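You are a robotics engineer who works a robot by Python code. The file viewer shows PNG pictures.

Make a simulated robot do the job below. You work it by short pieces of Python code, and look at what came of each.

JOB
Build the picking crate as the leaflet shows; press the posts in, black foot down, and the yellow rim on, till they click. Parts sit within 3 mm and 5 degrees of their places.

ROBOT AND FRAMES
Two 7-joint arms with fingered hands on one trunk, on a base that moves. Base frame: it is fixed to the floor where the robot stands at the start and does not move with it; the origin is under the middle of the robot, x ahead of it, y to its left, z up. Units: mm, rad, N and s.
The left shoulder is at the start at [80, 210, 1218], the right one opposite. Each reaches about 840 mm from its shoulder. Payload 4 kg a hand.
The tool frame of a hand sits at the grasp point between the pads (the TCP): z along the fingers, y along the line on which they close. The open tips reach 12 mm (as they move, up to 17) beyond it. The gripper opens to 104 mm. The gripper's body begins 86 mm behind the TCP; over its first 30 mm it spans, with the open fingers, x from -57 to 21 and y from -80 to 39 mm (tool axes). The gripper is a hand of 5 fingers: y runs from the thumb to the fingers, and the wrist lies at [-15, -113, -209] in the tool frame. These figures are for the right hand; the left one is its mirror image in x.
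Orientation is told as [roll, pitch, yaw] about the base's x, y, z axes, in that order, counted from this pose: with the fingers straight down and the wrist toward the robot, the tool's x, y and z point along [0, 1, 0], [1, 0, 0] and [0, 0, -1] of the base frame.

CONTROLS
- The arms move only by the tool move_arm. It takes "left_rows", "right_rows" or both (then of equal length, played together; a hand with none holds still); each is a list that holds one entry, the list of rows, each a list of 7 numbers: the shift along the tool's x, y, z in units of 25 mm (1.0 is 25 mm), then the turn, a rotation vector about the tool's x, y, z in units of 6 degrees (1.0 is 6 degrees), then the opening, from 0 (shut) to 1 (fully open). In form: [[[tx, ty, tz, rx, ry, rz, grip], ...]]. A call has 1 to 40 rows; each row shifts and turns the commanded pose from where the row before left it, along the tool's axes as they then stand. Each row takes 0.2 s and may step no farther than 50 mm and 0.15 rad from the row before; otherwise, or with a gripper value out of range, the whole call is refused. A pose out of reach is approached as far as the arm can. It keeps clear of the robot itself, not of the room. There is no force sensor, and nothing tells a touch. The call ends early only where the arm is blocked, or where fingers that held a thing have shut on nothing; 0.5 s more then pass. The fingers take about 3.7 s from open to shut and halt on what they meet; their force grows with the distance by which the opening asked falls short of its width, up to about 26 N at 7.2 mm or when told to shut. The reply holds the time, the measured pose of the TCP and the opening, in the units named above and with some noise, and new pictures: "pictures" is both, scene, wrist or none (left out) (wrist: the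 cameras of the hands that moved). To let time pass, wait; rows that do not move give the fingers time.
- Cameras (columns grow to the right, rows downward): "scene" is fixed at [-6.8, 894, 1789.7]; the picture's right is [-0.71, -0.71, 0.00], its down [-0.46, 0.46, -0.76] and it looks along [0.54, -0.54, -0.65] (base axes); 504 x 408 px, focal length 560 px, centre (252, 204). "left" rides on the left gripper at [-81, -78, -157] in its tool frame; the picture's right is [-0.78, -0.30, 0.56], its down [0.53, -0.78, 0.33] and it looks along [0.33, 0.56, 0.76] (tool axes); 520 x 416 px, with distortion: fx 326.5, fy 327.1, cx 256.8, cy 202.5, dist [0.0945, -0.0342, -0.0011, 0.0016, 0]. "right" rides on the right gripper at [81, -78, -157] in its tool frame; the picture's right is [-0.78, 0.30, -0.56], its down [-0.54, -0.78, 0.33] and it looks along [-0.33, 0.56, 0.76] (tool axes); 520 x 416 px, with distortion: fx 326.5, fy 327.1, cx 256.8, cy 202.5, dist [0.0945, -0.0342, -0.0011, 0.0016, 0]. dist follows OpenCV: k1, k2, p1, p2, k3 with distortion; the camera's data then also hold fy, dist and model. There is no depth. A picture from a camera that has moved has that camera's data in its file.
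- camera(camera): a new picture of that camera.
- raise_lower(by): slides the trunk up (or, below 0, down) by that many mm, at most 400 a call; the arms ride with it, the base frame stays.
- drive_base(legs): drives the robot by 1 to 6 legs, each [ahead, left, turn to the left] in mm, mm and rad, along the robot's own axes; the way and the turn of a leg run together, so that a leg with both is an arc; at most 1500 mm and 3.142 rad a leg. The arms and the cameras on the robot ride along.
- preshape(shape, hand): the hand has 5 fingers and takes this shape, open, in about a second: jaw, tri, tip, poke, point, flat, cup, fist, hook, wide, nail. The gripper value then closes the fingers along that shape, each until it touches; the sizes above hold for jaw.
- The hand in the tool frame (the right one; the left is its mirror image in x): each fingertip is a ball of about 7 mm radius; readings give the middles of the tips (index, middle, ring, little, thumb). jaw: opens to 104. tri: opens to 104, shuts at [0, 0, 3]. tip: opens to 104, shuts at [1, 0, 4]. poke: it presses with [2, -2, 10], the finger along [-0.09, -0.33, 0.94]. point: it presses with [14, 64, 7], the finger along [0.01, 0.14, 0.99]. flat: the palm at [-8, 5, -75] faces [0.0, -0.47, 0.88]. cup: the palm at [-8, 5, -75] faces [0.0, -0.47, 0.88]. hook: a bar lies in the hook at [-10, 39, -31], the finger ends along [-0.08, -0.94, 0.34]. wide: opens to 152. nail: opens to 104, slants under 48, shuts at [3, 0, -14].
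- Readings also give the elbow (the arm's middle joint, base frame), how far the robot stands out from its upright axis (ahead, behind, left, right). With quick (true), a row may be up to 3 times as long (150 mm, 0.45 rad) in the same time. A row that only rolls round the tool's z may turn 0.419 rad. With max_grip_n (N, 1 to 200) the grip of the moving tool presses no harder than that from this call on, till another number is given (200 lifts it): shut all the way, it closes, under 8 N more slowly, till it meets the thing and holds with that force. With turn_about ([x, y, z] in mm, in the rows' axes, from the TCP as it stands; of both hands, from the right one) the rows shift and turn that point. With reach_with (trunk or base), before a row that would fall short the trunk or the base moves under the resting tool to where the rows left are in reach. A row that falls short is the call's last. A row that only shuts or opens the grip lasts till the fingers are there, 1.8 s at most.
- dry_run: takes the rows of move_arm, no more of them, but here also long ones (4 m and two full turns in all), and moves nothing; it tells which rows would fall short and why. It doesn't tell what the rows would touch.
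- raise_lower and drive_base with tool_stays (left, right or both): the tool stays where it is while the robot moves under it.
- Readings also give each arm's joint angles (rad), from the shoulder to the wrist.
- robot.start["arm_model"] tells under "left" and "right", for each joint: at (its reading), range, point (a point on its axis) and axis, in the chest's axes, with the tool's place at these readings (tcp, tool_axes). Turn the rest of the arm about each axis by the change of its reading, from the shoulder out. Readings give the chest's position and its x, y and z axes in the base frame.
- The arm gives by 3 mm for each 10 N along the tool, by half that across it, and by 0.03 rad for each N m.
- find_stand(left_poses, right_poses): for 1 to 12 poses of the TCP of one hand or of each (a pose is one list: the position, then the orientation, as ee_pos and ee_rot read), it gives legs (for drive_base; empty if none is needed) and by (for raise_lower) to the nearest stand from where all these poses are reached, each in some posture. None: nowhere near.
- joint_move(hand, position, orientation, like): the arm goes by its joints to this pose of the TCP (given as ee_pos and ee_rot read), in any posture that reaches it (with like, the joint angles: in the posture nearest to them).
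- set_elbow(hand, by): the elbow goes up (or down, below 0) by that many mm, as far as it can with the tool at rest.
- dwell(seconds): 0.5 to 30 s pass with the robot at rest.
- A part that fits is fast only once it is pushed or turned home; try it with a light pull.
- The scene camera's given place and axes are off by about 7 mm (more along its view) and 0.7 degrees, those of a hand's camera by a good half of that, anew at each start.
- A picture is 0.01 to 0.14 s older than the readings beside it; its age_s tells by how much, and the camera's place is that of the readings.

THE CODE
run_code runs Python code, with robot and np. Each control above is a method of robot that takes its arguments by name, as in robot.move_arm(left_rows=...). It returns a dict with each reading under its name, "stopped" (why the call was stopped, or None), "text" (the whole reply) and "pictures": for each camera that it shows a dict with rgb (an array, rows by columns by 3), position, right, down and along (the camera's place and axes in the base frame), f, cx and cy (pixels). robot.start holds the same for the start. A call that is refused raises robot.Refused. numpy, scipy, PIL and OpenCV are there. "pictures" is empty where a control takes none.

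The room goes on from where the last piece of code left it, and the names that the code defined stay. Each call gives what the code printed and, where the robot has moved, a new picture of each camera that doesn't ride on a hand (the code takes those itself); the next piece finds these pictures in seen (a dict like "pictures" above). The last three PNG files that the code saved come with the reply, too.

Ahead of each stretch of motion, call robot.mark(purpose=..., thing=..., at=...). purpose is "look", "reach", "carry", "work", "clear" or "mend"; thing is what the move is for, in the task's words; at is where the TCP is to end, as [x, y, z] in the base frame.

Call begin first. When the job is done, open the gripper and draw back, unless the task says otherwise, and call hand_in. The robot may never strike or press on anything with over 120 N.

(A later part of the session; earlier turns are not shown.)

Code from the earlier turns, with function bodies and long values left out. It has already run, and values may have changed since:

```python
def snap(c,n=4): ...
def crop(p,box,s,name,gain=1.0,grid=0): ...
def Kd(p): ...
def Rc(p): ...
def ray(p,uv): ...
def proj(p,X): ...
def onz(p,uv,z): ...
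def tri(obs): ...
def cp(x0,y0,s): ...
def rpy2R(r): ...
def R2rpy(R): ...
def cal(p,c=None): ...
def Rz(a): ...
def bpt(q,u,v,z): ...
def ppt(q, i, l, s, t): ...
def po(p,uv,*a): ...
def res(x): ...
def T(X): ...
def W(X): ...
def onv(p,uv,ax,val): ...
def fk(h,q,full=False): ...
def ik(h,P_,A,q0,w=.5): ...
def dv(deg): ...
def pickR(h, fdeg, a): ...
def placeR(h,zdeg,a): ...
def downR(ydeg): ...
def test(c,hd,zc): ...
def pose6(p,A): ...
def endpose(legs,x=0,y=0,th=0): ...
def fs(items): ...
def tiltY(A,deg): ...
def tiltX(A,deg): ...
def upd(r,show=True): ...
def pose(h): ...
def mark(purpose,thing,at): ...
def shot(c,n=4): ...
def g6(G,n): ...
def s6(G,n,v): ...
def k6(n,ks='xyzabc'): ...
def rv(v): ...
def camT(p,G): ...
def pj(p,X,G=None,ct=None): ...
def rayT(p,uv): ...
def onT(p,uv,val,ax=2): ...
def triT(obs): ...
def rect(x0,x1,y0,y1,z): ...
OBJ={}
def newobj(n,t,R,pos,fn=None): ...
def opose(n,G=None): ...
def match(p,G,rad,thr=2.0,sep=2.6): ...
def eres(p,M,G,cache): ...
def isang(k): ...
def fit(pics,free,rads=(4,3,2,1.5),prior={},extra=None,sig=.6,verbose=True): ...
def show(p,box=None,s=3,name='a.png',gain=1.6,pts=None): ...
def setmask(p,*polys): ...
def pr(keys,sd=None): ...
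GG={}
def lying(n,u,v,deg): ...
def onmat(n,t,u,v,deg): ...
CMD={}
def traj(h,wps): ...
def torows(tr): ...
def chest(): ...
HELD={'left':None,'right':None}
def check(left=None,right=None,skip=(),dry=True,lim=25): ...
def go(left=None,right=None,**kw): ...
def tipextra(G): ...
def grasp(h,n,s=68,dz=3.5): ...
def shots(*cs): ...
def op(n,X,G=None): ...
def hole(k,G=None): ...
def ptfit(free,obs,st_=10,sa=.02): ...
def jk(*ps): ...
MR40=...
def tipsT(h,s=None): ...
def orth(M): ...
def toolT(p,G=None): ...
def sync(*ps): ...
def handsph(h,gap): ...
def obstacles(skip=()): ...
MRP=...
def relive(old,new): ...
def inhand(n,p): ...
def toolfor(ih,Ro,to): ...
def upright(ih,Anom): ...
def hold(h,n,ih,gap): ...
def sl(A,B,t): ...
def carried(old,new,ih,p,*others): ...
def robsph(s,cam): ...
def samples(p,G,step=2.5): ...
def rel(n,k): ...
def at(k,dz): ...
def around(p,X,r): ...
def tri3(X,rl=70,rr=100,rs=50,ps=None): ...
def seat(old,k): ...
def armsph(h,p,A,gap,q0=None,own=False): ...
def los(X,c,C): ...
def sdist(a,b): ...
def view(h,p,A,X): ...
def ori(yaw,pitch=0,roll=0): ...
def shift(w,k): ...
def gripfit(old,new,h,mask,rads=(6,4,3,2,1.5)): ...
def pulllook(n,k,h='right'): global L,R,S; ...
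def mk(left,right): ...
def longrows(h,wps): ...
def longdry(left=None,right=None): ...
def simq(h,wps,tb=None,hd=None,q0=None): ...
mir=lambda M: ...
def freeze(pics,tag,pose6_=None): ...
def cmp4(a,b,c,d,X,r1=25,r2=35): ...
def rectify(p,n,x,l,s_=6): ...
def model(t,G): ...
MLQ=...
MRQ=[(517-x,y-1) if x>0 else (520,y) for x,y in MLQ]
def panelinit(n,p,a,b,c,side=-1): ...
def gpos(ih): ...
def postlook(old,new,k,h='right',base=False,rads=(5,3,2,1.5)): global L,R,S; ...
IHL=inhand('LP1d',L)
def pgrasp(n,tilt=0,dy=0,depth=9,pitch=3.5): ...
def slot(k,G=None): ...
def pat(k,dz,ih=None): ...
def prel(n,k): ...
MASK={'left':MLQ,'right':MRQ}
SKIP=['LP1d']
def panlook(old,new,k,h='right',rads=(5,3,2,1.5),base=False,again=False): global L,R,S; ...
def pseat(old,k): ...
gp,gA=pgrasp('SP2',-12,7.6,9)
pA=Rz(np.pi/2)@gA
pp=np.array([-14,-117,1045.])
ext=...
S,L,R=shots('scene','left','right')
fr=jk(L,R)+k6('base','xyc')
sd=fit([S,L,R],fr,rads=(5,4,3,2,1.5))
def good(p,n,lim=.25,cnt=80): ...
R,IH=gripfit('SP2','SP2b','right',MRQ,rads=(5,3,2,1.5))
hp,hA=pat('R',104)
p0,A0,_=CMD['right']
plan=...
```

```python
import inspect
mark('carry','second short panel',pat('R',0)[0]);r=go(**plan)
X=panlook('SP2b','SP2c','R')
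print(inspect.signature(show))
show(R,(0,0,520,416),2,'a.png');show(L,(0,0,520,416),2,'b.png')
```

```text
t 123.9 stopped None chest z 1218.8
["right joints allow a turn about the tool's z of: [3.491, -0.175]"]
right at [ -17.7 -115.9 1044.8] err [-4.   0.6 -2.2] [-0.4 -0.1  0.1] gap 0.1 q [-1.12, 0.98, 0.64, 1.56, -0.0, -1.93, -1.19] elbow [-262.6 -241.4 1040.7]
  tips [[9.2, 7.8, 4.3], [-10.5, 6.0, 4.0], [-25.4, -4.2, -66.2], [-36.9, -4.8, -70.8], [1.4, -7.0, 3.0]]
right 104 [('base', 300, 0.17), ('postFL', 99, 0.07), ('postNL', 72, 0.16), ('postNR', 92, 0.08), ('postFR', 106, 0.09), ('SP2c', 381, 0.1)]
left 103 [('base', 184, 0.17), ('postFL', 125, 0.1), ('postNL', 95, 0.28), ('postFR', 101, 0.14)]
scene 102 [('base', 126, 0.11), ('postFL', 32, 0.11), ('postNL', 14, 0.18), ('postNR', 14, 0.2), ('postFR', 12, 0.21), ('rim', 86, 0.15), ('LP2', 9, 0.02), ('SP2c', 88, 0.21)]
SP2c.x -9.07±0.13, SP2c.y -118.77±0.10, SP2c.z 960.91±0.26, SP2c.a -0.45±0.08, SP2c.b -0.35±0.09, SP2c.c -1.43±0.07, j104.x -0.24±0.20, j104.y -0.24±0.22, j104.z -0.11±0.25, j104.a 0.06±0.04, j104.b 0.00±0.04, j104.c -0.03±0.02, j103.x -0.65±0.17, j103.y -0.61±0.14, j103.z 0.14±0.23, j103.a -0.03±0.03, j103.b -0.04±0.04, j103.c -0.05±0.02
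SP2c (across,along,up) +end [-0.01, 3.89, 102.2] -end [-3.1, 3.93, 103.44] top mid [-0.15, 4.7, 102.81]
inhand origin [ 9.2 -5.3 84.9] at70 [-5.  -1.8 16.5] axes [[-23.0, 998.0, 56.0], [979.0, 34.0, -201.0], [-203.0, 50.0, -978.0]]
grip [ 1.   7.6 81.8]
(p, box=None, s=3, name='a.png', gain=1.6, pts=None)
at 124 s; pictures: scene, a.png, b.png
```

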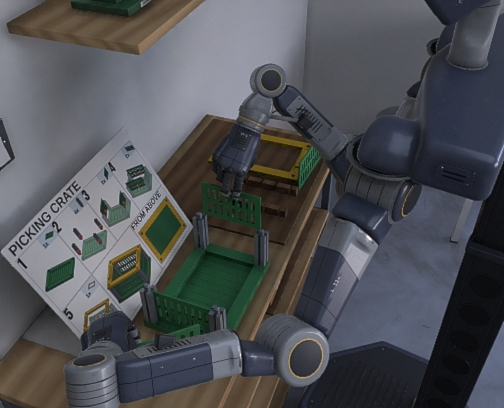

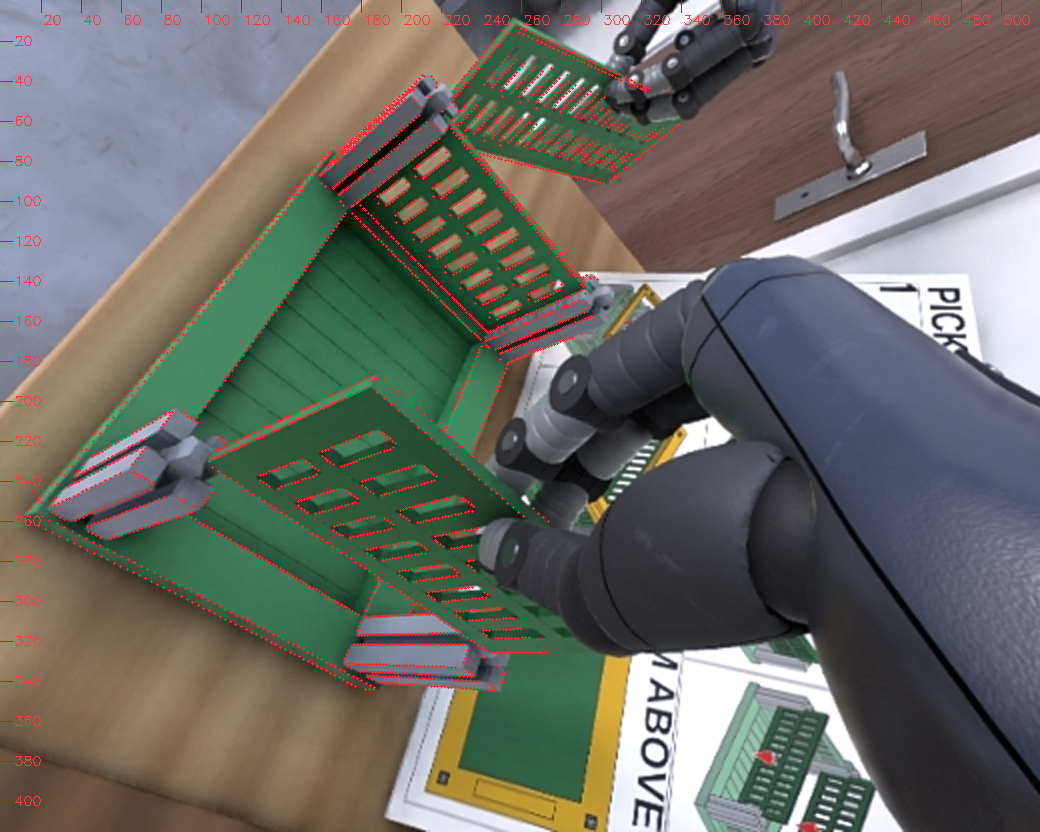

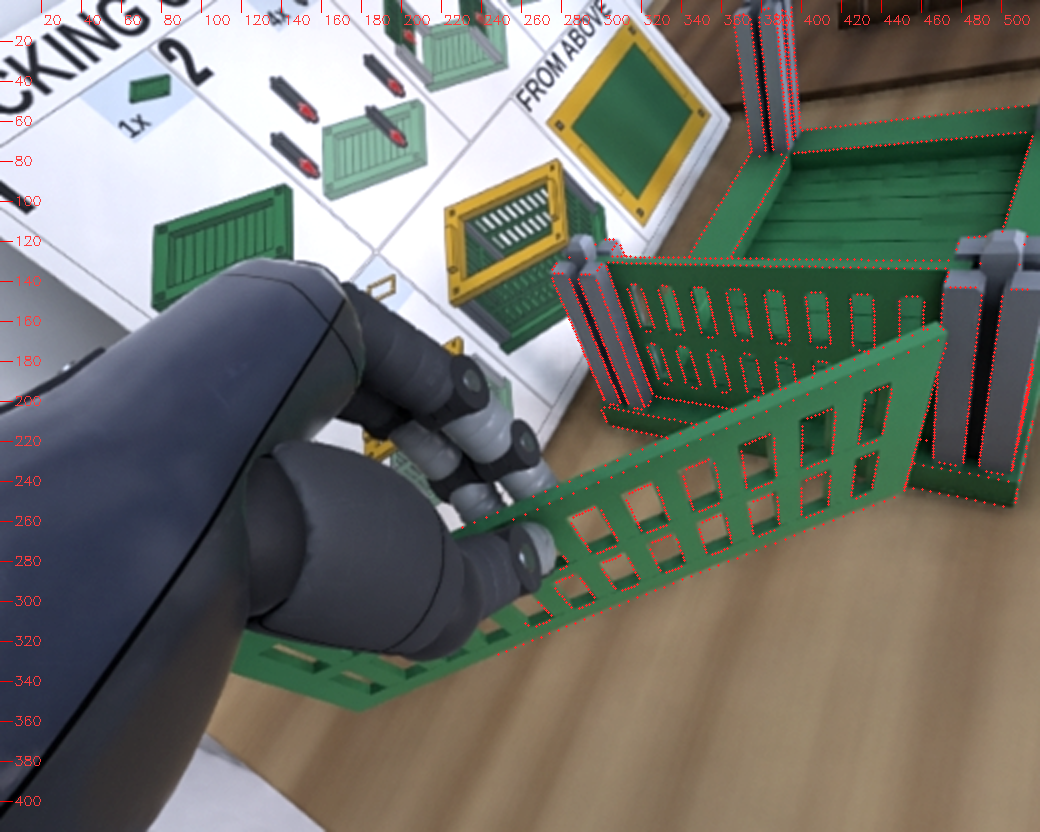

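```python
IH=inhand('SP2c',R);sync(R);hold('right','SP2c',IH,0)
plan=dict(right=[(2,*pat('R',101),0),(4,*pat('R',94),0)])
check(**plan,skip=['postFR','postNR'])
r=go(**plan)
X=panlook('SP2c','SP2d','R')
show(R,(0,150,330,400),3,'a.png')
```

```text
inhand origin [ 9.2 -5.3 84.9] at70 [-5.  -1.8 16.5] axes [[-23.0, 998.0, 56.0], [979.0, 34.0, -201.0], [-203.0, 50.0, -978.0]]
sync right [-4.4  0.1 -1. ] [-0.4 -0.2  0.1]
right ikerr 0.0 reach 407 q [-1.1  1.   0.6  1.5  0.  -1.9 -1.2] elbow [-259.1 -244.6 1036.2] {'SP2c*': (-2.0, 'held', 0), 'SP2c': (-3.4, 'thumb', 4)}
arms (230, 'arm', 'arm', 0)
every row is in reach
right fingertips at the last pose, as now bent (base frame): [[668.0, 276.0, 1032.0], [686.0, 282.0, 1036.0], [692.0, 270.0, 1107.0], [702.0, 273.0, 1114.0], [681.0, 266.0, 1034.0]]
t 125.0 stopped None chest z 1218.8
["right joints allow a turn about the tool's z of: [3.665, -2.443]"]
right at [ -11.9 -115.8 1037.1] err [ 1.6  0.6 -0.2] [ 0.4 -0.2  0.2] gap 0.7 q [-1.11, 0.97, 0.65, 1.54, 0.04, -1.91, -1.22] elbow [-260.8 -243.5 1038.5]
  tips [[9.2, 7.8, 4.3], [-8.8, 6.9, 4.0], [-25.4, -4.2, -66.2], [-36.9, -4.8, -70.8], [0.9, -7.3, 2.7]]
right 107 [('base', 295, 0.17), ('postFL', 99, 0.07), ('postNL', 75, 0.19), ('postNR', 87, 0.09), ('postFR', 114, 0.14), ('SP2d', 386, 0.1)]
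left 106 [('base', 184, 0.17), ('postFL', 122, 0.09), ('postNL', 95, 0.28), ('postFR', 100, 0.12)]
scene 105 [('base', 126, 0.11), ('postFL', 33, 0.13), ('postNL', 14, 0.19), ('postNR', 14, 0.23), ('postFR', 11, 0.24), ('rim', 85, 0.15), ('LP2', 9, 0.02), ('SP2d', 90, 0.25)]
SP2d.x -3.36±0.13, SP2d.y -116.81±0.10, SP2d.z 953.11±0.24, SP2d.a -0.78±0.08, SP2d.b -0.35±0.09, SP2d.c 0.40±0.07, j107.x 1.03±0.19, j107.y 0.40±0.19, j107.z 0.27±0.22, j107.a 0.07±0.04, j107.b -0.11±0.04, j107.c 0.01±0.02, j106.x -0.59±0.17, j106.y -0.74±0.14, j106.z 0.18±0.23, j106.a -0.02±0.03, j106.b -0.04±0.04, j106.c -0.05±0.02
SP2d (across,along,up) +end [-0.11, -1.81, 94.33] -end [0.95, -1.8, 95.71] top mid [1.12, -0.89, 95.01]
inhand origin [ 9.  -6.6 84.3] at70 [-5.  -2.  15.9] axes [[-13.0, 998.0, 69.0], [980.0, 27.0, -198.0], [-199.0, 65.0, -978.0]]
grip [ 1.1  7.4 81.3]
at 125 s; pictures: scene, a.png
```

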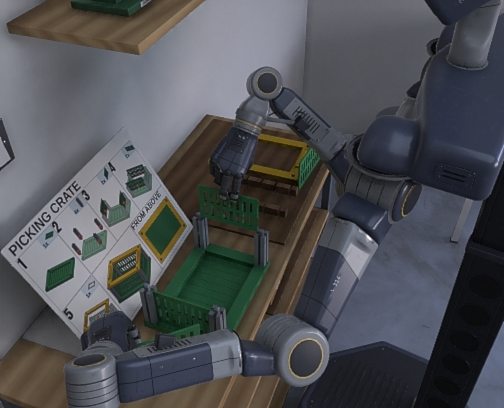

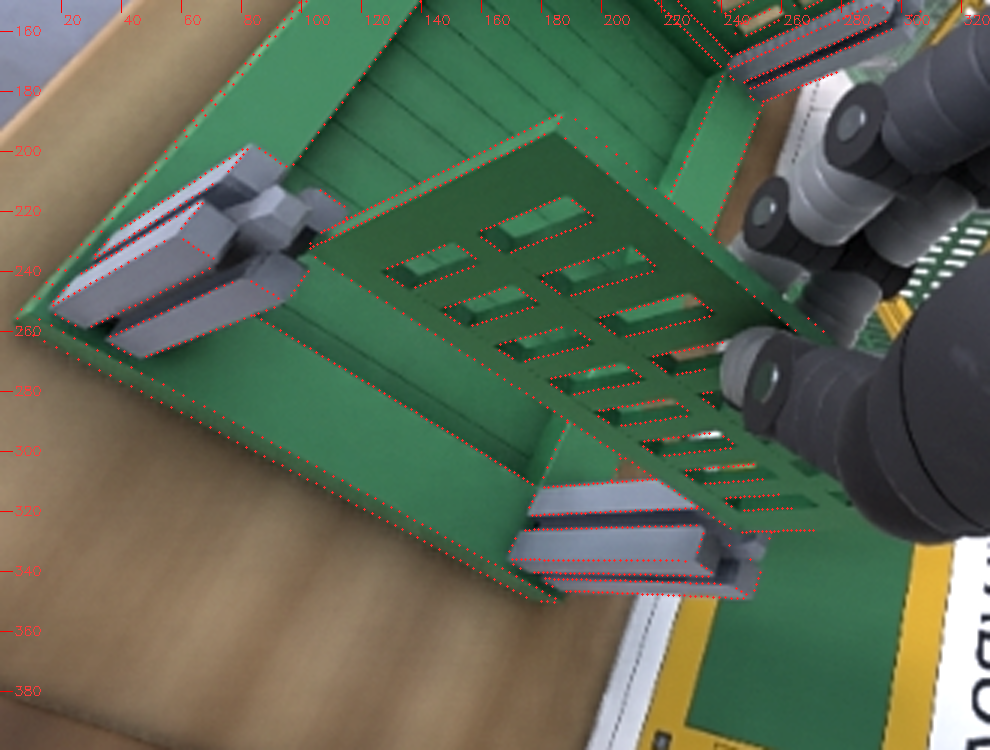

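```python
IH=inhand('SP2d',R);sync(R);hold('right','SP2d',IH,0)
r=go(right=[(1,*pat('R',93),0),(4,*pat('R',83),0)])
X=panlook('SP2d','SP2e','R')
show(R,(0,150,330,400),3,'a.png')
```

```text
inhand origin [ 9.  -6.6 84.3] at70 [-5.  -2.  15.9] axes [[-13.0, 998.0, 69.0], [980.0, 27.0, -198.0], [-199.0, 65.0, -978.0]]
sync right [1.2 1.1 0.4] [ 0.4 -0.3  0. ]
t 126.2 stopped None chest z 1218.8
["right joints allow a turn about the tool's z of: [3.665, -2.443]"]
right at [ -10.9 -117.  1025.1] err [ 2.3 -0.7 -0.7] [-0.3  0.3 -0.1] gap 0.7 q [-1.11, 0.94, 0.67, 1.54, 0.05, -1.89, -1.22] elbow [-264.3 -249.1 1029. ]
  tips [[9.2, 7.8, 4.3], [-8.8, 6.9, 4.0], [-25.4, -4.2, -66.2], [-36.9, -4.8, -70.8], [0.9, -7.3, 2.7]]
right 110 [('base', 278, 0.17), ('postFL', 104, 0.07), ('postNL', 79, 0.16), ('postNR', 90, 0.07), ('postFR', 109, 0.14), ('SP2e', 375, 0.1)]
left 109 [('base', 182, 0.18), ('postFL', 123, 0.09), ('postNL', 95, 0.3), ('postFR', 99, 0.14), ('SP2e', 5, 0.1)]
scene 108 [('base', 126, 0.1), ('postFL', 32, 0.12), ('postNL', 14, 0.19), ('postNR', 14, 0.2), ('postFR', 11, 0.2), ('rim', 78, 0.15), ('LP2', 8, 0.03), ('SP2e', 88, 0.38)]
SP2e.x -4.82±0.14, SP2e.y -117.67±0.10, SP2e.z 941.22±0.22, SP2e.a 0.24±0.08, SP2e.b -0.12±0.10, SP2e.c -0.05±0.07, j110.x 0.32±0.19, j110.y 0.44±0.19, j110.z -0.61±0.22, j110.a 0.07±0.04, j110.b -0.07±0.04, j110.c -0.08±0.02, j109.x -0.65±0.17, j109.y -0.64±0.14, j109.z 0.13±0.23, j109.a -0.03±0.03, j109.b -0.03±0.04, j109.c -0.05±0.02
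SP2e (across,along,up) +end [-0.45, -0.34, 83.27] -end [-0.44, -0.34, 82.99] top mid [-0.31, -0.53, 83.13]
inhand origin [ 8.9 -6.2 84.6] at70 [-5.  -1.9 16.1] axes [[-13.0, 998.0, 66.0], [980.0, 26.0, -197.0], [-198.0, 62.0, -978.0]]
grip [ 1.   7.4 81.5]
at 126 s; pictures: scene, a.png
```

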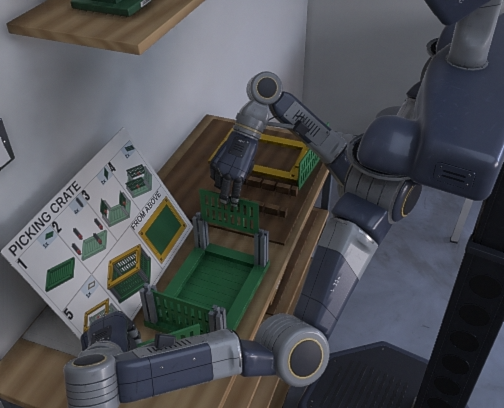

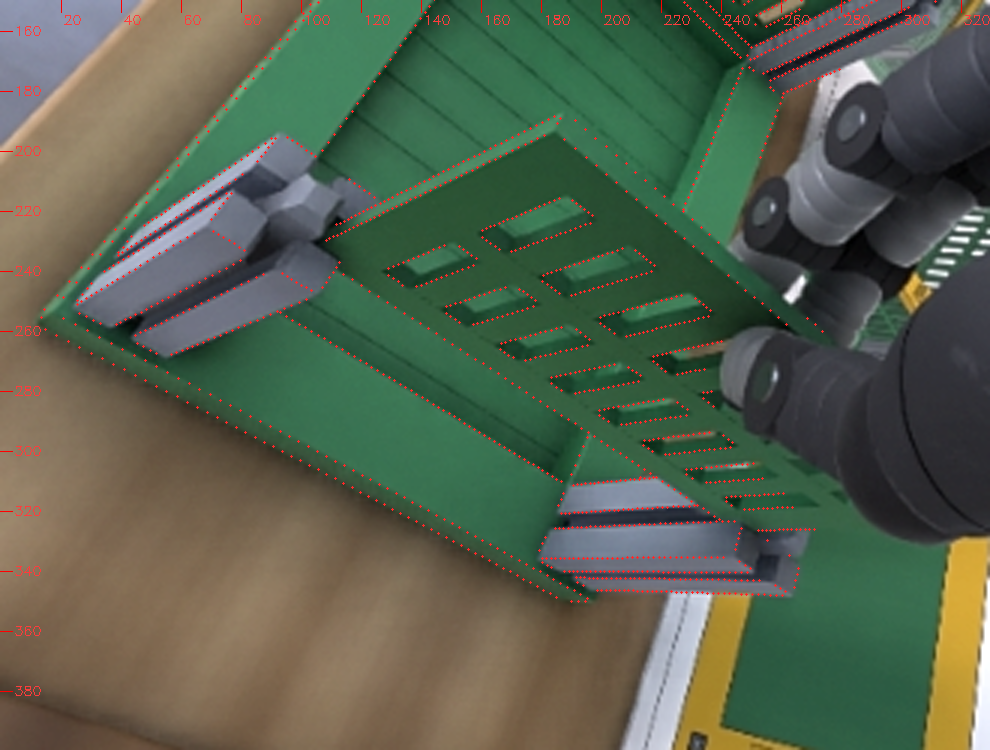

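```python
IH=inhand('SP2e',R);sync(R);hold('right','SP2e',IH,0)
r=go(right=[(2,*pat('R',66),0),(6,*pat('R',10),0),(8,*pat('R',-.5),0)])
X=panlook('SP2e','SP2f','R',base=True)
show(R,(0,0,520,416),2,'a.png')
```

```text
inhand origin [ 8.9 -6.2 84.6] at70 [-5.  -1.9 16.1] axes [[-13.0, 998.0, 66.0], [980.0, 26.0, -197.0], [-198.0, 62.0, -978.0]]
sync right [ 0.4 -0.4  0.4] [-0.3  0.2 -0. ]
t 128.2 stopped None chest z 1218.6
["right joints allow a turn about the tool's z of: [4.014, -2.443]"]
right at [ -12.9 -115.6  942.1] err [ 0.4  0.8 -0.4] [-0.2  0.2 -0.2] gap 0.6 q [-1.15, 0.76, 0.73, 1.51, 0.13, -1.7, -1.28] elbow [-294.4 -272.9  988.8]
  tips [[8.6, 6.5, 5.2], [-8.2, 6.0, 4.1], [-25.4, -4.2, -66.2], [-36.9, -4.8, -70.8], [0.4, -9.1, 3.5]]
right 113 [('base', 280, 0.17), ('postFL', 81, 0.08), ('postNL', 82, 0.14), ('postNR', 250, 0.07), ('postFR', 69, 0.15), ('SP2f', 321, 0.09)]
left 112 [('base', 140, 0.3), ('postFL', 130, 0.09), ('postNL', 89, 0.22), ('postFR', 91, 0.1), ('SP2f', 192, 0.23)]
scene 111 [('base', 107, 0.14), ('postFL', 38, 0.13), ('postNL', 14, 0.19), ('postNR', 8, 0.35), ('postFR', 12, 0.31), ('rim', 57, 0.15), ('LP2', 7, 0.03), ('SP2f', 61, 0.18)]
SP2f.x -5.94±0.18, SP2f.y -117.17±0.23, SP2f.z 858.45±0.15, SP2f.a -0.13±0.07, SP2f.b -0.27±0.09, SP2f.c 0.23±0.08, j113.x 1.00±0.22, j113.y -0.51±0.25, j113.z -0.44±0.12, j113.a 0.09±0.03, j113.b -0.10±0.03, j113.c -0.02±0.05, j112.x -0.53±0.32, j112.y -0.54±0.29, j112.z 0.16±0.24, j112.a -0.05±0.04, j112.b -0.01±0.04, j112.c -0.08±0.05, base.x -5.15±0.14, base.y -2.23±0.22, base.c -0.15±0.05
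SP2f (across,along,up) +end [-0.23, 0.49, 0.33] -end [0.25, 0.49, 0.39] top mid [0.36, 0.54, 0.36]
inhand origin [ 8.9 -7.  84. ] at70 [-4.8 -2.4 15.5] axes [[-8.0, 998.0, 69.0], [981.0, 21.0, -194.0], [-195.0, 66.0, -979.0]]
grip [ 1.5  7.1 80.9]
at 128 s; pictures: scene, a.png
```

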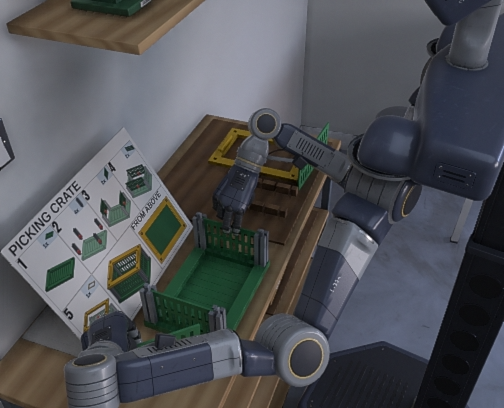

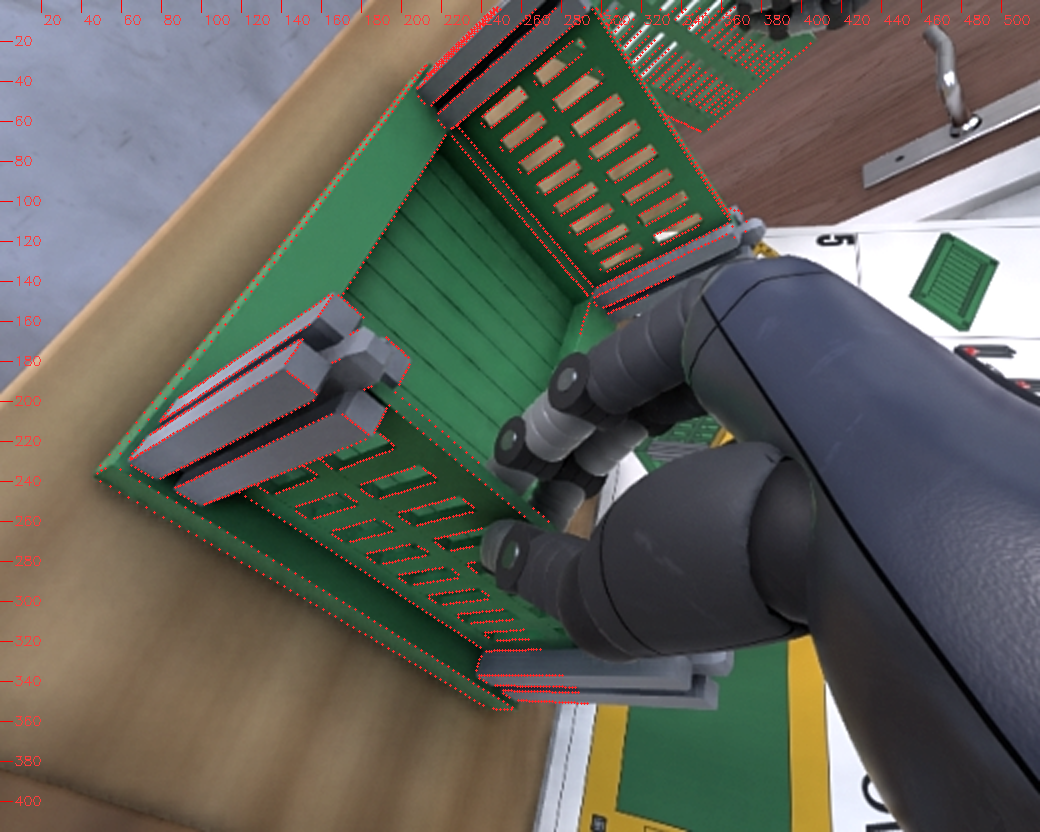

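```python
pseat('SP2f','R');HELD['right']=None
sync(R)
# re-measure the long panel in the left hand
SKIP.remove('LP1d')
L,=shots('left');carried('LP1d','LP1e',IHL,L);setmask(L,MLQ);L['skip']=list(SKIP)
fit([L],k6('LP1e')+jk(L),rads=(5,3,2,1.5),verbose=False)
sd=fit([L],k6('LP1e')+jk(L),rads=(3,2,1.5));pr(k6('LP1e')+jk(L),sd)
IHL=inhand('LP1e',L);print(gpos(IHL));sync(L);hold('left','LP1e',IHL,0)
print(CMD['left'],pat('F',104,IHL))
print(opose('LP2'),opose('rim'))
for tl in(-25,-15,0,15,25):
    gp,gA=pgrasp('LP2',tl,dy=8.5,depth=9)
    wr=gp+gA@[-15,-113,-209];print(tl,gp,wr,np.linalg.norm(wr-[-390,-449,1218]),np.linalg.norm(wr+[0,0,35]-[-390,-449,1218]))
print({k:round(v,2) for k,v in GG.items() if '.' not in k})
```

```text
sync right [-0.5  0.9  0.3] [-0.   0.1 -0.1]
left 114 [('base', 136, 0.26), ('postFL', 130, 0.09), ('postNL', 89, 0.21), ('postFR', 95, 0.1), ('LP1e', 376, 0.11)]
LP1e.x 12.53±0.10, LP1e.y 237.26±0.18, LP1e.z 889.89±0.28, LP1e.a -0.85±0.09, LP1e.b 0.51±0.08, LP1e.c -0.56±0.07, j114.x -0.54±0.17, j114.y -0.44±0.20, j114.z 0.08±0.24, j114.a -0.08±0.04, j114.b -0.01±0.04, j114.c -0.07±0.02
inhand origin [12.4 -6.  82.9] at70 [-6.2 -0.7 15.6] axes [[10.0, 997.0, 75.0], [964.0, 10.0, -265.0], [-265.0, 75.0, -961.0]]
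[-0.1  9.2 80. ]
sync left [-2.1  0.5 -0.2] [-0.2 -0.2  0.1]
(array([  9.9, 255.5, 971.8]), array([[ 0.7,  0.7, -0. ],
       [ 0.6, -0.7, -0.4],
       [-0.3,  0.2, -0.9]]), np.float64(0.0)) (array([  69.4,    7.7, 1045.5]), array([[ 0. ,  1. ,  0.1],
       [ 1. ,  0. , -0.3],
       [-0.3,  0.1, -1. ]]))
(array([[ 1. ,  0.1,  0. ],
       [-0.1,  1. ,  0. ],
       [ 0. ,  0. ,  1. ]]), array([ -78.8, -514.6,  849.2])) (array([[-0., -1.,  0.],
       [ 1., -0.,  0.],
       [ 0.,  0.,  1.]]), array([  75.3, -521.7,  860.8]))
-25 [ -78.4 -504.6  933.4] [-198.1 -422.1 1121.9] 216.25647524920097 203.1391342458804
-15 [ -78.5 -505.2  933.6] [-201.  -457.7 1132.1] 207.7573203866743 195.8960050770505
0 [ -78.5 -506.1  933.7] [-204.8 -513.1 1135.5] 212.67888688530772 201.6906155422213
15 [ -78.6 -507.   933.6] [-207.6 -567.5 1124.4] 236.85551646569098 225.32236926404434
25 [ -78.6 -507.6  933.4] [-208.8 -601.4 1109.3] 260.56098565026514 248.00167142917024
{'pw': 12.06, 'pL': 91.38, 'pg': 2.45, 'pf': 7.05, 'pfl': 11.97, 'pc': 4.56, 'pcl': 8.0, 'hu': 74.95, 'hv': 114.94, 'bm': 14.78, 'bmi': 12.1, 'bh': 7.27, 'bd': 17.29, 'rm': 15.16, 'rmi': 11.78, 'rh': 5.12, 'rd': 11.6, 'spl': 68.39, 'lpl': 108.43, 'ph': 90.04, 'pd': 2.03, 'zm': 849.21, 'sb': 23.07, 'bw': 3.93, 'sm': 12.1, 'sz': 12.05, 'sc': 4.14}
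at 128 s; pictures: none, as the robot has not moved
```

```python
p0,A0,_=CMD['right'];l0,B0,_=CMD['left']
def mkplan(tl):
    gp,gA=pgrasp('LP2',tl,dy=-8.5,depth=9.5)
    right=[(1,p0,A0,.18),(3,p0+[0,0,32],A0,.2),(8,np.array([20,-300,990.]),sl(A0,gA,.3),.2),(14,np.array([-10,-500,985.]),sl(A0,gA,.75),.2),(18,gp+[0,0,30],gA,.2)]
    hp,hA=pat('F',104,IHL)
    left=[(3,l0,B0,0),(7,l0+[25,0,90],sl(B0,hA,.1),0),(16,hp+[0,10,18],hA,0),(18,hp,hA,0)]
    return dict(left=left,right=right)
plan=mkplan(18)
check(**plan,skip=['panelR'])
```

```text
left ikerr 0.0 reach 535 q [ 1.4  1.1 -1.2  2.   1.1 -1.4  0.6] elbow [-265.5  224.8 1073.4] {'LP1e*': (-2.0, 'held', 0), 'LP1e': (-4.3, 'thumb', 4), 'postFL*': (5.7, 'held', 19), 'postFR*': (5.7, 'held', 19), 'panelL*': (16.4, 'held', 19)}
right ikerr 0.0 reach 413 q [-0.1  0.2  0.7  2.2  0.5 -1.9 -0.3] elbow [-331.3 -438.8  923.8] {'LP2': (14.9, 'finger', 19)}
arms (243, 'held', 'finger', 1)
every row is in reach
left fingertips at the last pose, as now bent (base frame): [[714.0, 411.0, 1045.0], [707.0, 427.0, 1040.0], [681.0, 452.0, 1102.0], [674.0, 463.0, 1104.0], [697.0, 414.0, 1043.0]]
right fingertips at the last pose, as now bent (base frame): [[777.0, -120.0, 961.0], [783.0, -135.0, 955.0], [782.0, -175.0, 1016.0], [786.0, -188.0, 1017.0], [767.0, -133.0, 958.0]]
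at 128 s; pictures: scene
```

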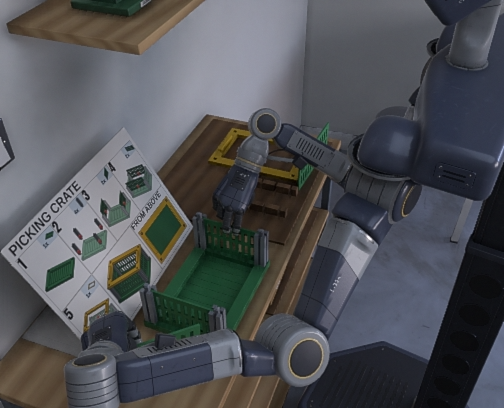

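```python
gp,gA=pgrasp('LP2',18,dy=-8.5,depth=9.5)
Ro,to=opose('LP2');ih2=(gA.T@Ro,gA.T@(to-gp))
hp,hA=pat('N',104,ih2)
ext=plan['right']+[(20,gp,gA,0),(22,gp+[0,0,35],gA,0),(25,gp+[70,10,65],gA,0),(31,np.array([-20,-300,1062.]),hA,0),(39,hp+[0,-10,16],hA,0),(40,hp,hA,0),(44,*pat('N',0,ih2),0)]
print(longdry(right=ext))
```

```text
every row is in reach
right fingertips at the last pose, as now bent (base frame): [[577.0, 353.0, 941.0], [584.0, 338.0, 936.0], [586.0, 298.0, 996.0], [590.0, 285.0, 997.0], [568.0, 339.0, 938.0]]
None
at 128 s; pictures: scene
```

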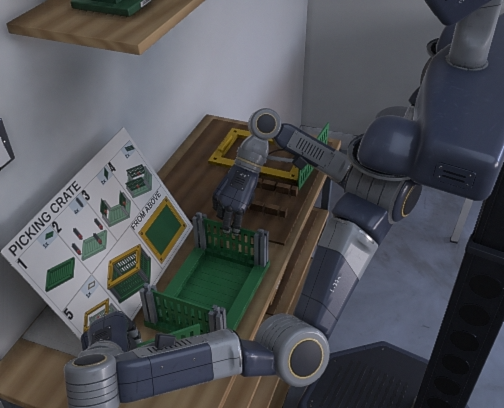

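```python
mark('clear','second short panel',p0+[0,0,32]);go(right=plan['right'][:2])
mark('carry','first long panel',pat('F',0,IHL)[0])
pl=dict(left=shift(plan['left'][1:],-3),right=shift(plan['right'][2:],-3))
print([w[0] for w in pl['left']],[w[0] for w in pl['right']])
assert pl['left'][0][0]==4
r=go(**pl)
IH=IHL;MASK['right']=MR40
X=panlook('LP1e','LP1f','F',h='left')
show(L,(0,0,520,416),2,'a.png');show(R,(0,0,520,416),2,'b.png')
```

```text
t 130.1 stopped None chest z 1218.6
["right joints allow a turn about the tool's z of: [4.014, -2.443]"]
right at [ -11.8 -117.3  974.4] err [ 1.9 -1.7 -0.4] [-0.2  0.  -0.1] gap 21.0 q [-1.13, 0.82, 0.7, 1.54, 0.11, -1.78, -1.25] elbow [-284.6 -267.3  998.2]
  tips [[9.4, 17.2, 4.0], [-7.7, 16.9, 4.4], [-24.9, -6.6, -56.0], [-35.4, -9.1, -61.4], [-0.1, -18.6, 3.3]]
[10, 19, 21] [11, 17, 21]
Traceback (most recent call last):
  File "code82", line 5, in <module>
    assert pl['left'][0][0]==4
           ^^^^^^^^^^^^^^^^^^^
AssertionError
at 130 s; pictures: scene
```

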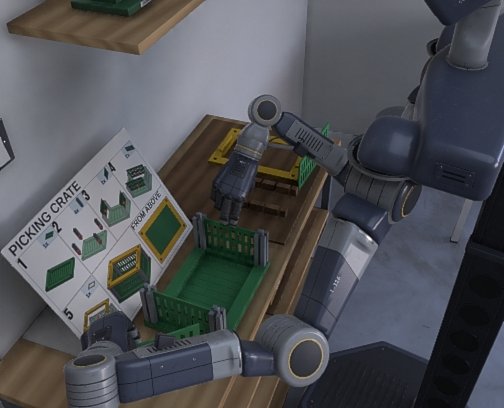

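```python
pl=dict(left=shift(plan['left'][1:],3),right=shift(plan['right'][2:],3))
assert pl['left'][0][0]==4
mark('carry','first long panel',pat('F',0,IHL)[0])
r=go(**pl)
IH=IHL;MASK['right']=MR40
X=panlook('LP1e','LP1f','F',h='left')
show(L,(0,0,520,416),2,'a.png');show(R,(0,0,520,416),2,'b.png')
```

```text
t 134.0 stopped None chest z 1216.9
["left joints allow a turn about the tool's z of: [3.316, -2.443]", "right joints allow a turn about the tool's z of: [4.189, -3.491]"]
left at [  69.7    5.3 1046.8] err [ 0.3 -2.4  1.3] [ 0.2  0.  -0. ] gap 1.4 q [1.29, 0.94, -0.98, 2.01, 0.98, -1.53, 0.52] elbow [-245.1  188.8 1032.1]
  tips [[-7.8, 7.3, 3.6], [8.9, 5.3, 4.0], [24.6, -3.9, -66.5], [37.6, -6.2, -70.7], [0.5, -6.9, 2.0]]
right at [ -78.9 -526.9  961. ] err [ 0.7 -2.8 -2.1] [ 0.  -0.1  0.4] gap 21.0 q [-0.26, 0.3, 0.92, 2.18, 0.48, -1.95, -0.39] elbow [-309.6 -424.5  927.3]
  tips [[9.0, 18.2, 4.3], [-7.7, 16.9, 4.4], [-24.9, -6.6, -56.0], [-35.4, -9.1, -61.4], [-0.1, -18.6, 3.3]]
right 117 [('rim', 198, 0.12), ('LP2', 316, 0.09)]
left 116 [('base', 143, 0.23), ('postFL', 59, 0.12), ('postFR', 76, 0.12), ('LP1f', 390, 0.13)]
scene 115 [('base', 122, 0.18), ('postFL', 38, 0.1), ('postNL', 19, 0.16), ('postFR', 11, 0.33), ('rim', 143, 0.14), ('LP1f', 34, 0.24), ('LP2', 22, 0.04)]
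LP1f.x 68.75±0.13, LP1f.y -3.54±0.14, LP1f.z 963.64±0.32, LP1f.a 0.87±0.10, LP1f.b 0.79±0.08, LP1f.c 0.88±0.06, j117.x 0.17±0.09, j117.y 0.79±0.20, j117.z -0.15±0.17, j117.a -0.07±0.05, j117.b 0.06±0.02, j117.c -0.10±0.02, j116.x -1.25±0.29, j116.y 0.24±0.38, j116.z 0.04±0.28, j116.a 0.04±0.06, j116.b 0.07±0.05, j116.c -0.07±0.04
LP1f (across,along,up) +end [-2.86, -1.15, 107.39] -end [0.78, -1.09, 103.71] top mid [0.04, -2.62, 105.53]
inhand origin [13.6 -6.5 82.7] at70 [-5.9 -0.4 15.7] axes [[30.0, 996.0, 83.0], [960.0, -5.0, -280.0], [-279.0, 88.0, -956.0]]
grip [-0.4  9.1 80.1]
at 134 s; pictures: scene, a.png, b.png
```

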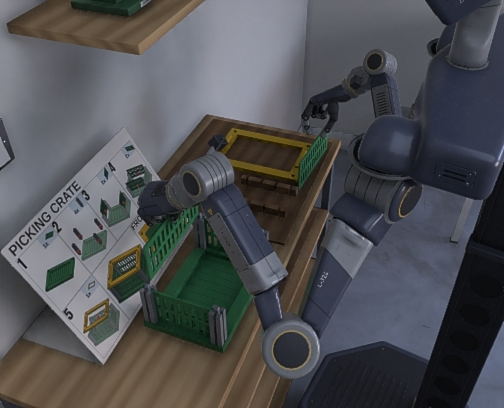

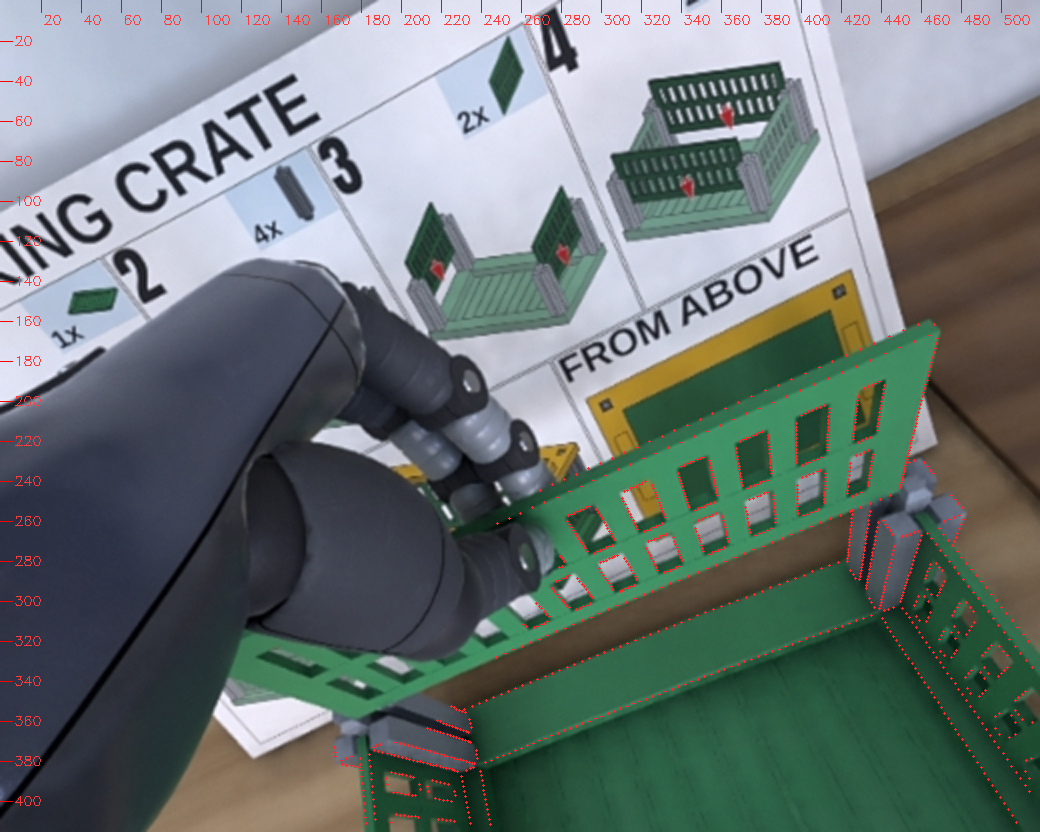

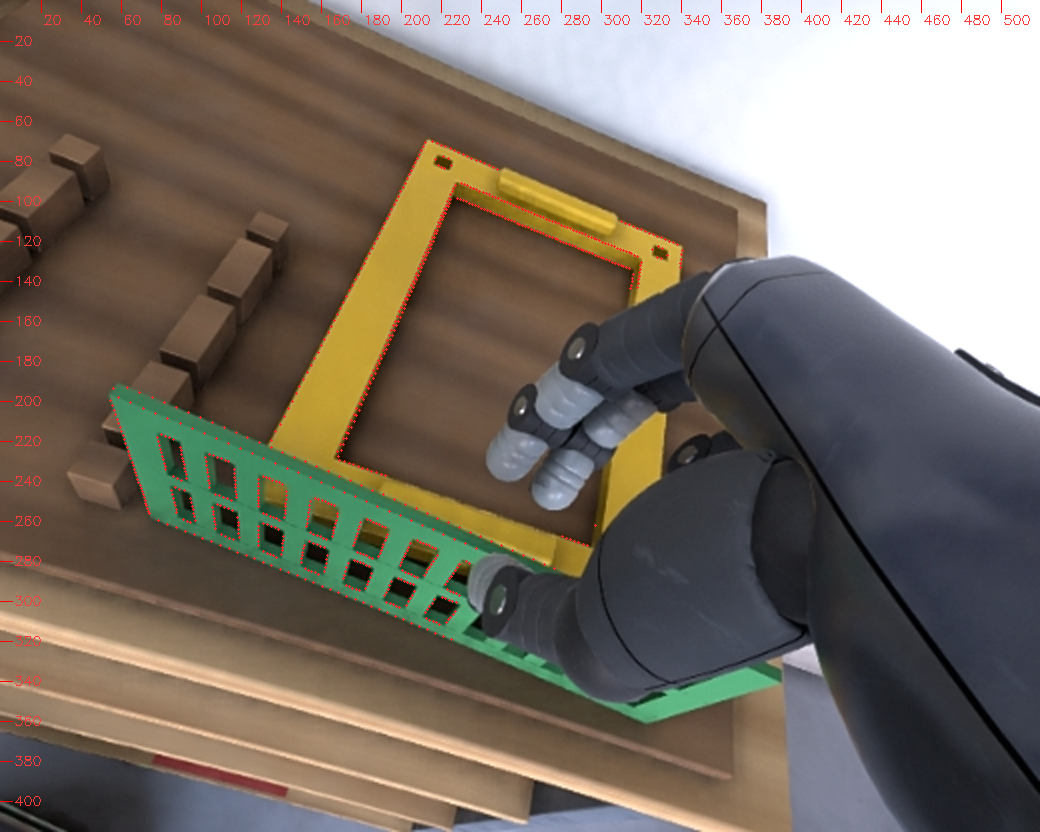

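```python
RLP2=R
IH=inhand('LP1f',L);sync(L);hold('left','LP1f',IH,0)
r=go(left=[(2,*pat('F',101),0),(4,*pat('F',95),0)])
X=panlook('LP1f','LP1g','F',h='left')
show(L,(140,150,520,416),3,'a.png')
```

```text
inhand origin [13.6 -6.5 82.7] at70 [-5.9 -0.4 15.7] axes [[30.0, 996.0, 83.0], [960.0, -5.0, -280.0], [-279.0, 88.0, -956.0]]
sync left [-0.6 -2.5  1.8] [ 0.1 -0.1  0. ]
t 135.1 stopped None chest z 1216.9
["left joints allow a turn about the tool's z of: [3.316, -2.443]"]
left at [  69.7    9.9 1035.6] err [ 0.6  2.3 -0.9] [ 0.3 -0.1  0. ] gap 1.4 q [1.33, 0.89, -1.0, 2.0, 0.97, -1.5, 0.46] elbow [-259.4  184.6 1020. ]
  tips [[-7.8, 7.3, 3.6], [8.9, 5.3, 4.0], [24.6, -3.9, -66.5], [37.6, -6.2, -70.7], [0.5, -6.9, 2.0]]
right 120 [('rim', 198, 0.12), ('LP2', 314, 0.08)]
left 119 [('base', 140, 0.2), ('postFL', 60, 0.13), ('postFR', 82, 0.1), ('LP1g', 390, 0.13)]
scene 118 [('base', 125, 0.19), ('postFL', 37, 0.09), ('postNL', 19, 0.16), ('postFR', 12, 0.24), ('rim', 150, 0.14), ('LP1g', 39, 0.25), ('LP2', 23, 0.04)]
LP1g.x 69.92±0.12, LP1g.y 0.04±0.14, LP1g.z 952.56±0.30, LP1g.a 0.67±0.10, LP1g.b -0.01±0.08, LP1g.c -0.01±0.06, j120.x 0.26±0.09, j120.y 0.98±0.20, j120.z -0.16±0.18, j120.a -0.08±0.05, j120.b 0.07±0.02, j120.c -0.09±0.02, j119.x -1.37±0.27, j119.y 0.29±0.37, j119.z 1.36±0.26, j119.a 0.04±0.06, j119.b 0.02±0.05, j119.c 0.04±0.04
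LP1g (across,along,up) +end [0.2, 2.45, 96.23] -end [0.04, 2.48, 92.72] top mid [-0.14, 1.01, 94.46]
inhand origin [14.2 -6.6 82.5] at70 [-6.  -0.5 15.7] axes [[29.0, 996.0, 82.0], [957.0, -4.0, -291.0], [-289.0, 87.0, -953.0]]
grip [-0.3  9.3 80. ]
at 135 s; pictures: scene, a.png
```

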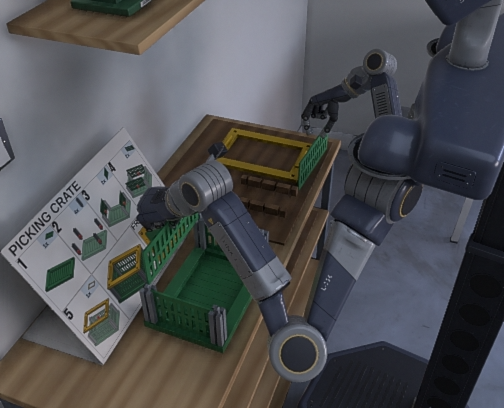

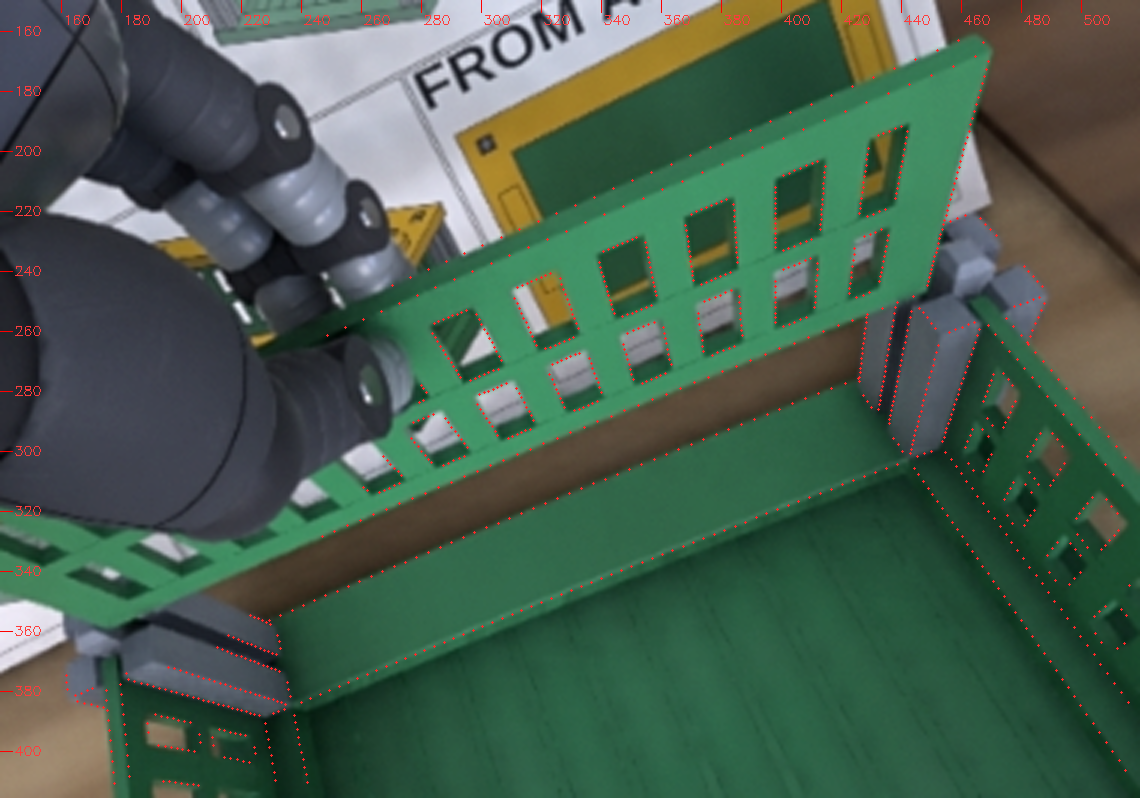

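```python
IH=inhand('LP1g',L);sync(L);hold('left','LP1g',IH,0)
r=go(left=[(1,*pat('F',94),0),(4,*pat('F',84),0)])
X=panlook('LP1g','LP1h','F',h='left')
show(L,(140,150,520,416),3,'a.png')
```

```text
inhand origin [14.2 -6.6 82.5] at70 [-6.  -0.5 15.7] axes [[29.0, 996.0, 82.0], [957.0, -4.0, -291.0], [-289.0, 87.0, -953.0]]
sync left [ 0.   1.4 -0.5] [ 0.3 -0.1  0. ]
t 136.3 stopped None chest z 1216.9
["left joints allow a turn about the tool's z of: [3.316, -2.443]"]
left at [  69.7    9.3 1024.9] err [ 0.5  1.4 -0.5] [-0.1  0.1 -0. ] gap 1.3 q [1.34, 0.85, -1.01, 2.0, 0.96, -1.48, 0.43] elbow [-266.   176.8 1012.5]
  tips [[-8.4, 5.4, 4.4], [8.9, 5.3, 4.0], [24.6, -3.9, -66.5], [37.6, -6.2, -70.7], [0.1, -8.2, 2.8]]
right 123 [('rim', 198, 0.12), ('LP2', 316, 0.08)]
left 122 [('base', 146, 0.26), ('postFL', 55, 0.16), ('postFR', 83, 0.15), ('LP1h', 381, 0.11)]
scene 121 [('base', 121, 0.28), ('postFL', 37, 0.33), ('postNL', 19, 0.2), ('postNR', 2, 0.31), ('postFR', 8, 0.87), ('rim', 159, 0.14), ('LP1h', 32, 0.33), ('LP2', 22, 0.03)]
LP1h.x 69.72±0.12, LP1h.y -3.08±0.14, LP1h.z 942.61±0.30, LP1h.a -0.49±0.10, LP1h.b -0.84±0.08, LP1h.c -0.15±0.06, j123.x 0.34±0.09, j123.y 0.91±0.20, j123.z -0.14±0.18, j123.a -0.08±0.05, j123.b 0.08±0.02, j123.c -0.09±0.02, j122.x -1.23±0.28, j122.y -1.00±0.38, j122.z 0.38±0.27, j122.a 0.00±0.06, j122.b -0.02±0.05, j122.c -0.26±0.04
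LP1h (across,along,up) +end [0.16, -0.66, 83.27] -end [-0.31, -0.65, 85.76] top mid [-1.35, 0.38, 84.5]
inhand origin [13.7 -5.7 82.7] at70 [-6.  -0.6 15.7] axes [[26.0, 997.0, 68.0], [959.0, -6.0, -283.0], [-281.0, 73.0, -957.0]]
grip [-0.1  9.2 80. ]
at 136 s; pictures: scene, a.png
```

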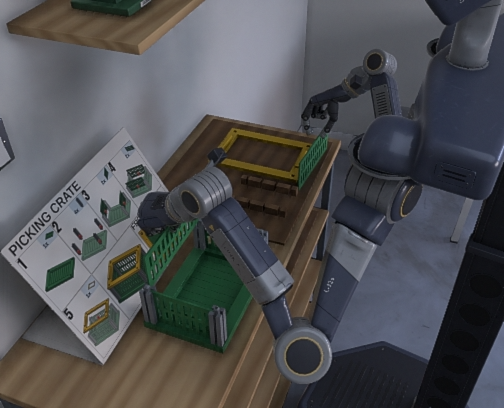

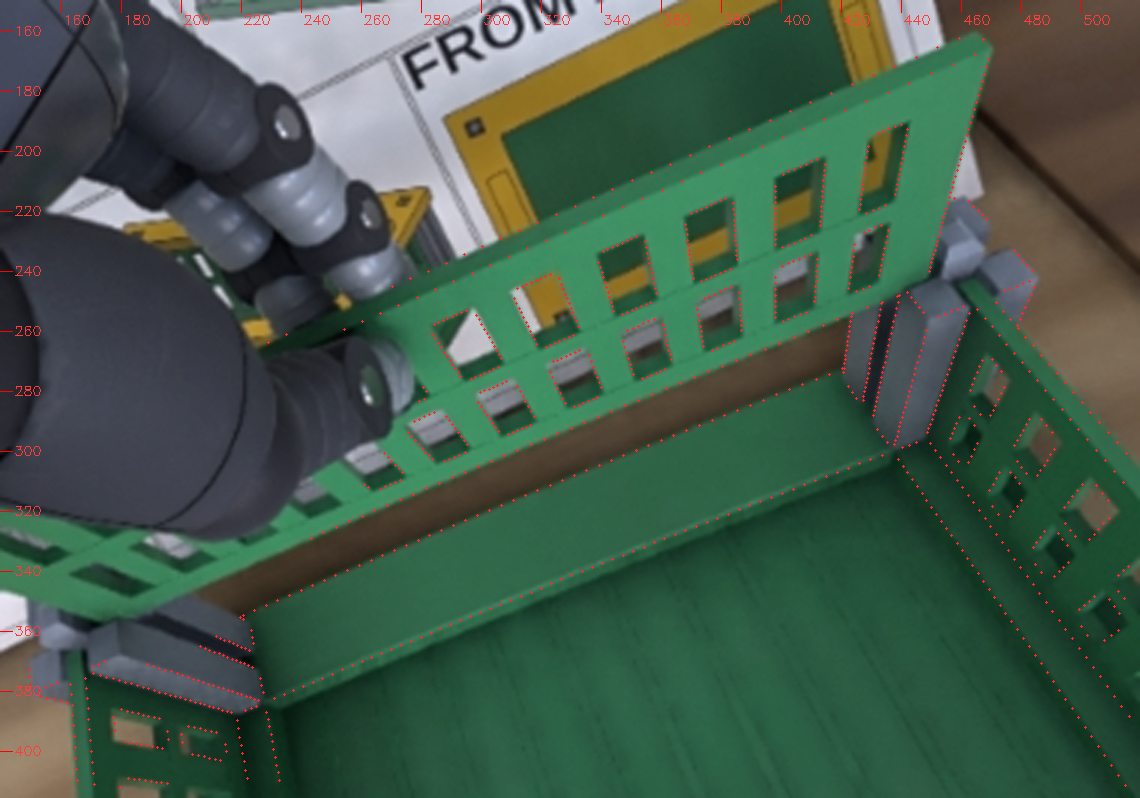

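```python
X=panlook('LP1h','LP1h','F',h='left',base=True,again=True)
IH=inhand('LP1h',L);sync(L);hold('left','LP1h',IH,0)
pl=dict(left=[(2,*pat('F',66),0),(6,*pat('F',10),0),(8,*pat('F',-.5),0)])
check(**pl,skip=['postFL','postFR','base','LP1h'])
```

```text
right 123 [('rim', 198, 0.12), ('LP2', 316, 0.08)]
left 122 [('base', 145, 0.25), ('postFL', 54, 0.14), ('postFR', 82, 0.1), ('LP1h', 378, 0.11)]
scene 121 [('base', 121, 0.18), ('postFL', 37, 0.13), ('postNL', 16, 0.22), ('postNR', 2, 0.08), ('postFR', 9, 0.14), ('rim', 159, 0.14), ('LP1h', 32, 0.25), ('LP2', 22, 0.03)]
LP1h.x 70.30±0.18, LP1h.y -1.82±0.26, LP1h.z 942.59±0.29, LP1h.a -0.48±0.10, LP1h.b -0.85±0.08, LP1h.c 0.09±0.09, j123.x 0.34±0.09, j123.y 0.91±0.20, j123.z -0.14±0.18, j123.a -0.08±0.05, j123.b 0.08±0.02, j123.c -0.09±0.02, j122.x -0.72±0.30, j122.y -0.14±0.40, j122.z 0.37±0.26, j122.a 0.00±0.06, j122.b -0.05±0.05, j122.c -0.01±0.07, base.x -4.53±0.15, base.y -1.47±0.20, base.c 0.16±0.07
LP1h (across,along,up) +end [0.26, -0.57, 83.28] -end [-0.49, -0.55, 85.73] top mid [-1.41, 0.46, 84.49]
inhand origin [13.7 -5.7 82.7] at70 [-6.  -0.6 15.7] axes [[26.0, 997.0, 68.0], [959.0, -6.0, -283.0], [-282.0, 73.0, -957.0]]
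grip [-0.1  9.2 80.1]
inhand origin [13.7 -5.7 82.7] at70 [-6.  -0.6 15.7] axes [[26.0, 997.0, 68.0], [959.0, -6.0, -283.0], [-282.0, 73.0, -957.0]]
sync left [-0.5  1.4  0.5] [-0.2 -0.   0. ]
left ikerr 0.0 reach 309 q [ 1.4  0.6 -1.2  1.9  0.8 -1.3  0.2] elbow [-304.5  126.6  963.4] {'panelL*': (7.2, 'held', 2), 'panelR*': (6.5, 'held', 0), 'table*': (14.1, 'held', 8)}
arms (376, 'arm', 'arm', 8)
every row is in reach
left fingertips at the last pose, as now bent (base frame): [[714.0, 413.0, 938.0], [708.0, 428.0, 934.0], [682.0, 455.0, 995.0], [675.0, 466.0, 997.0], [699.0, 415.0, 936.0]]
at 136 s; pictures: scene
```

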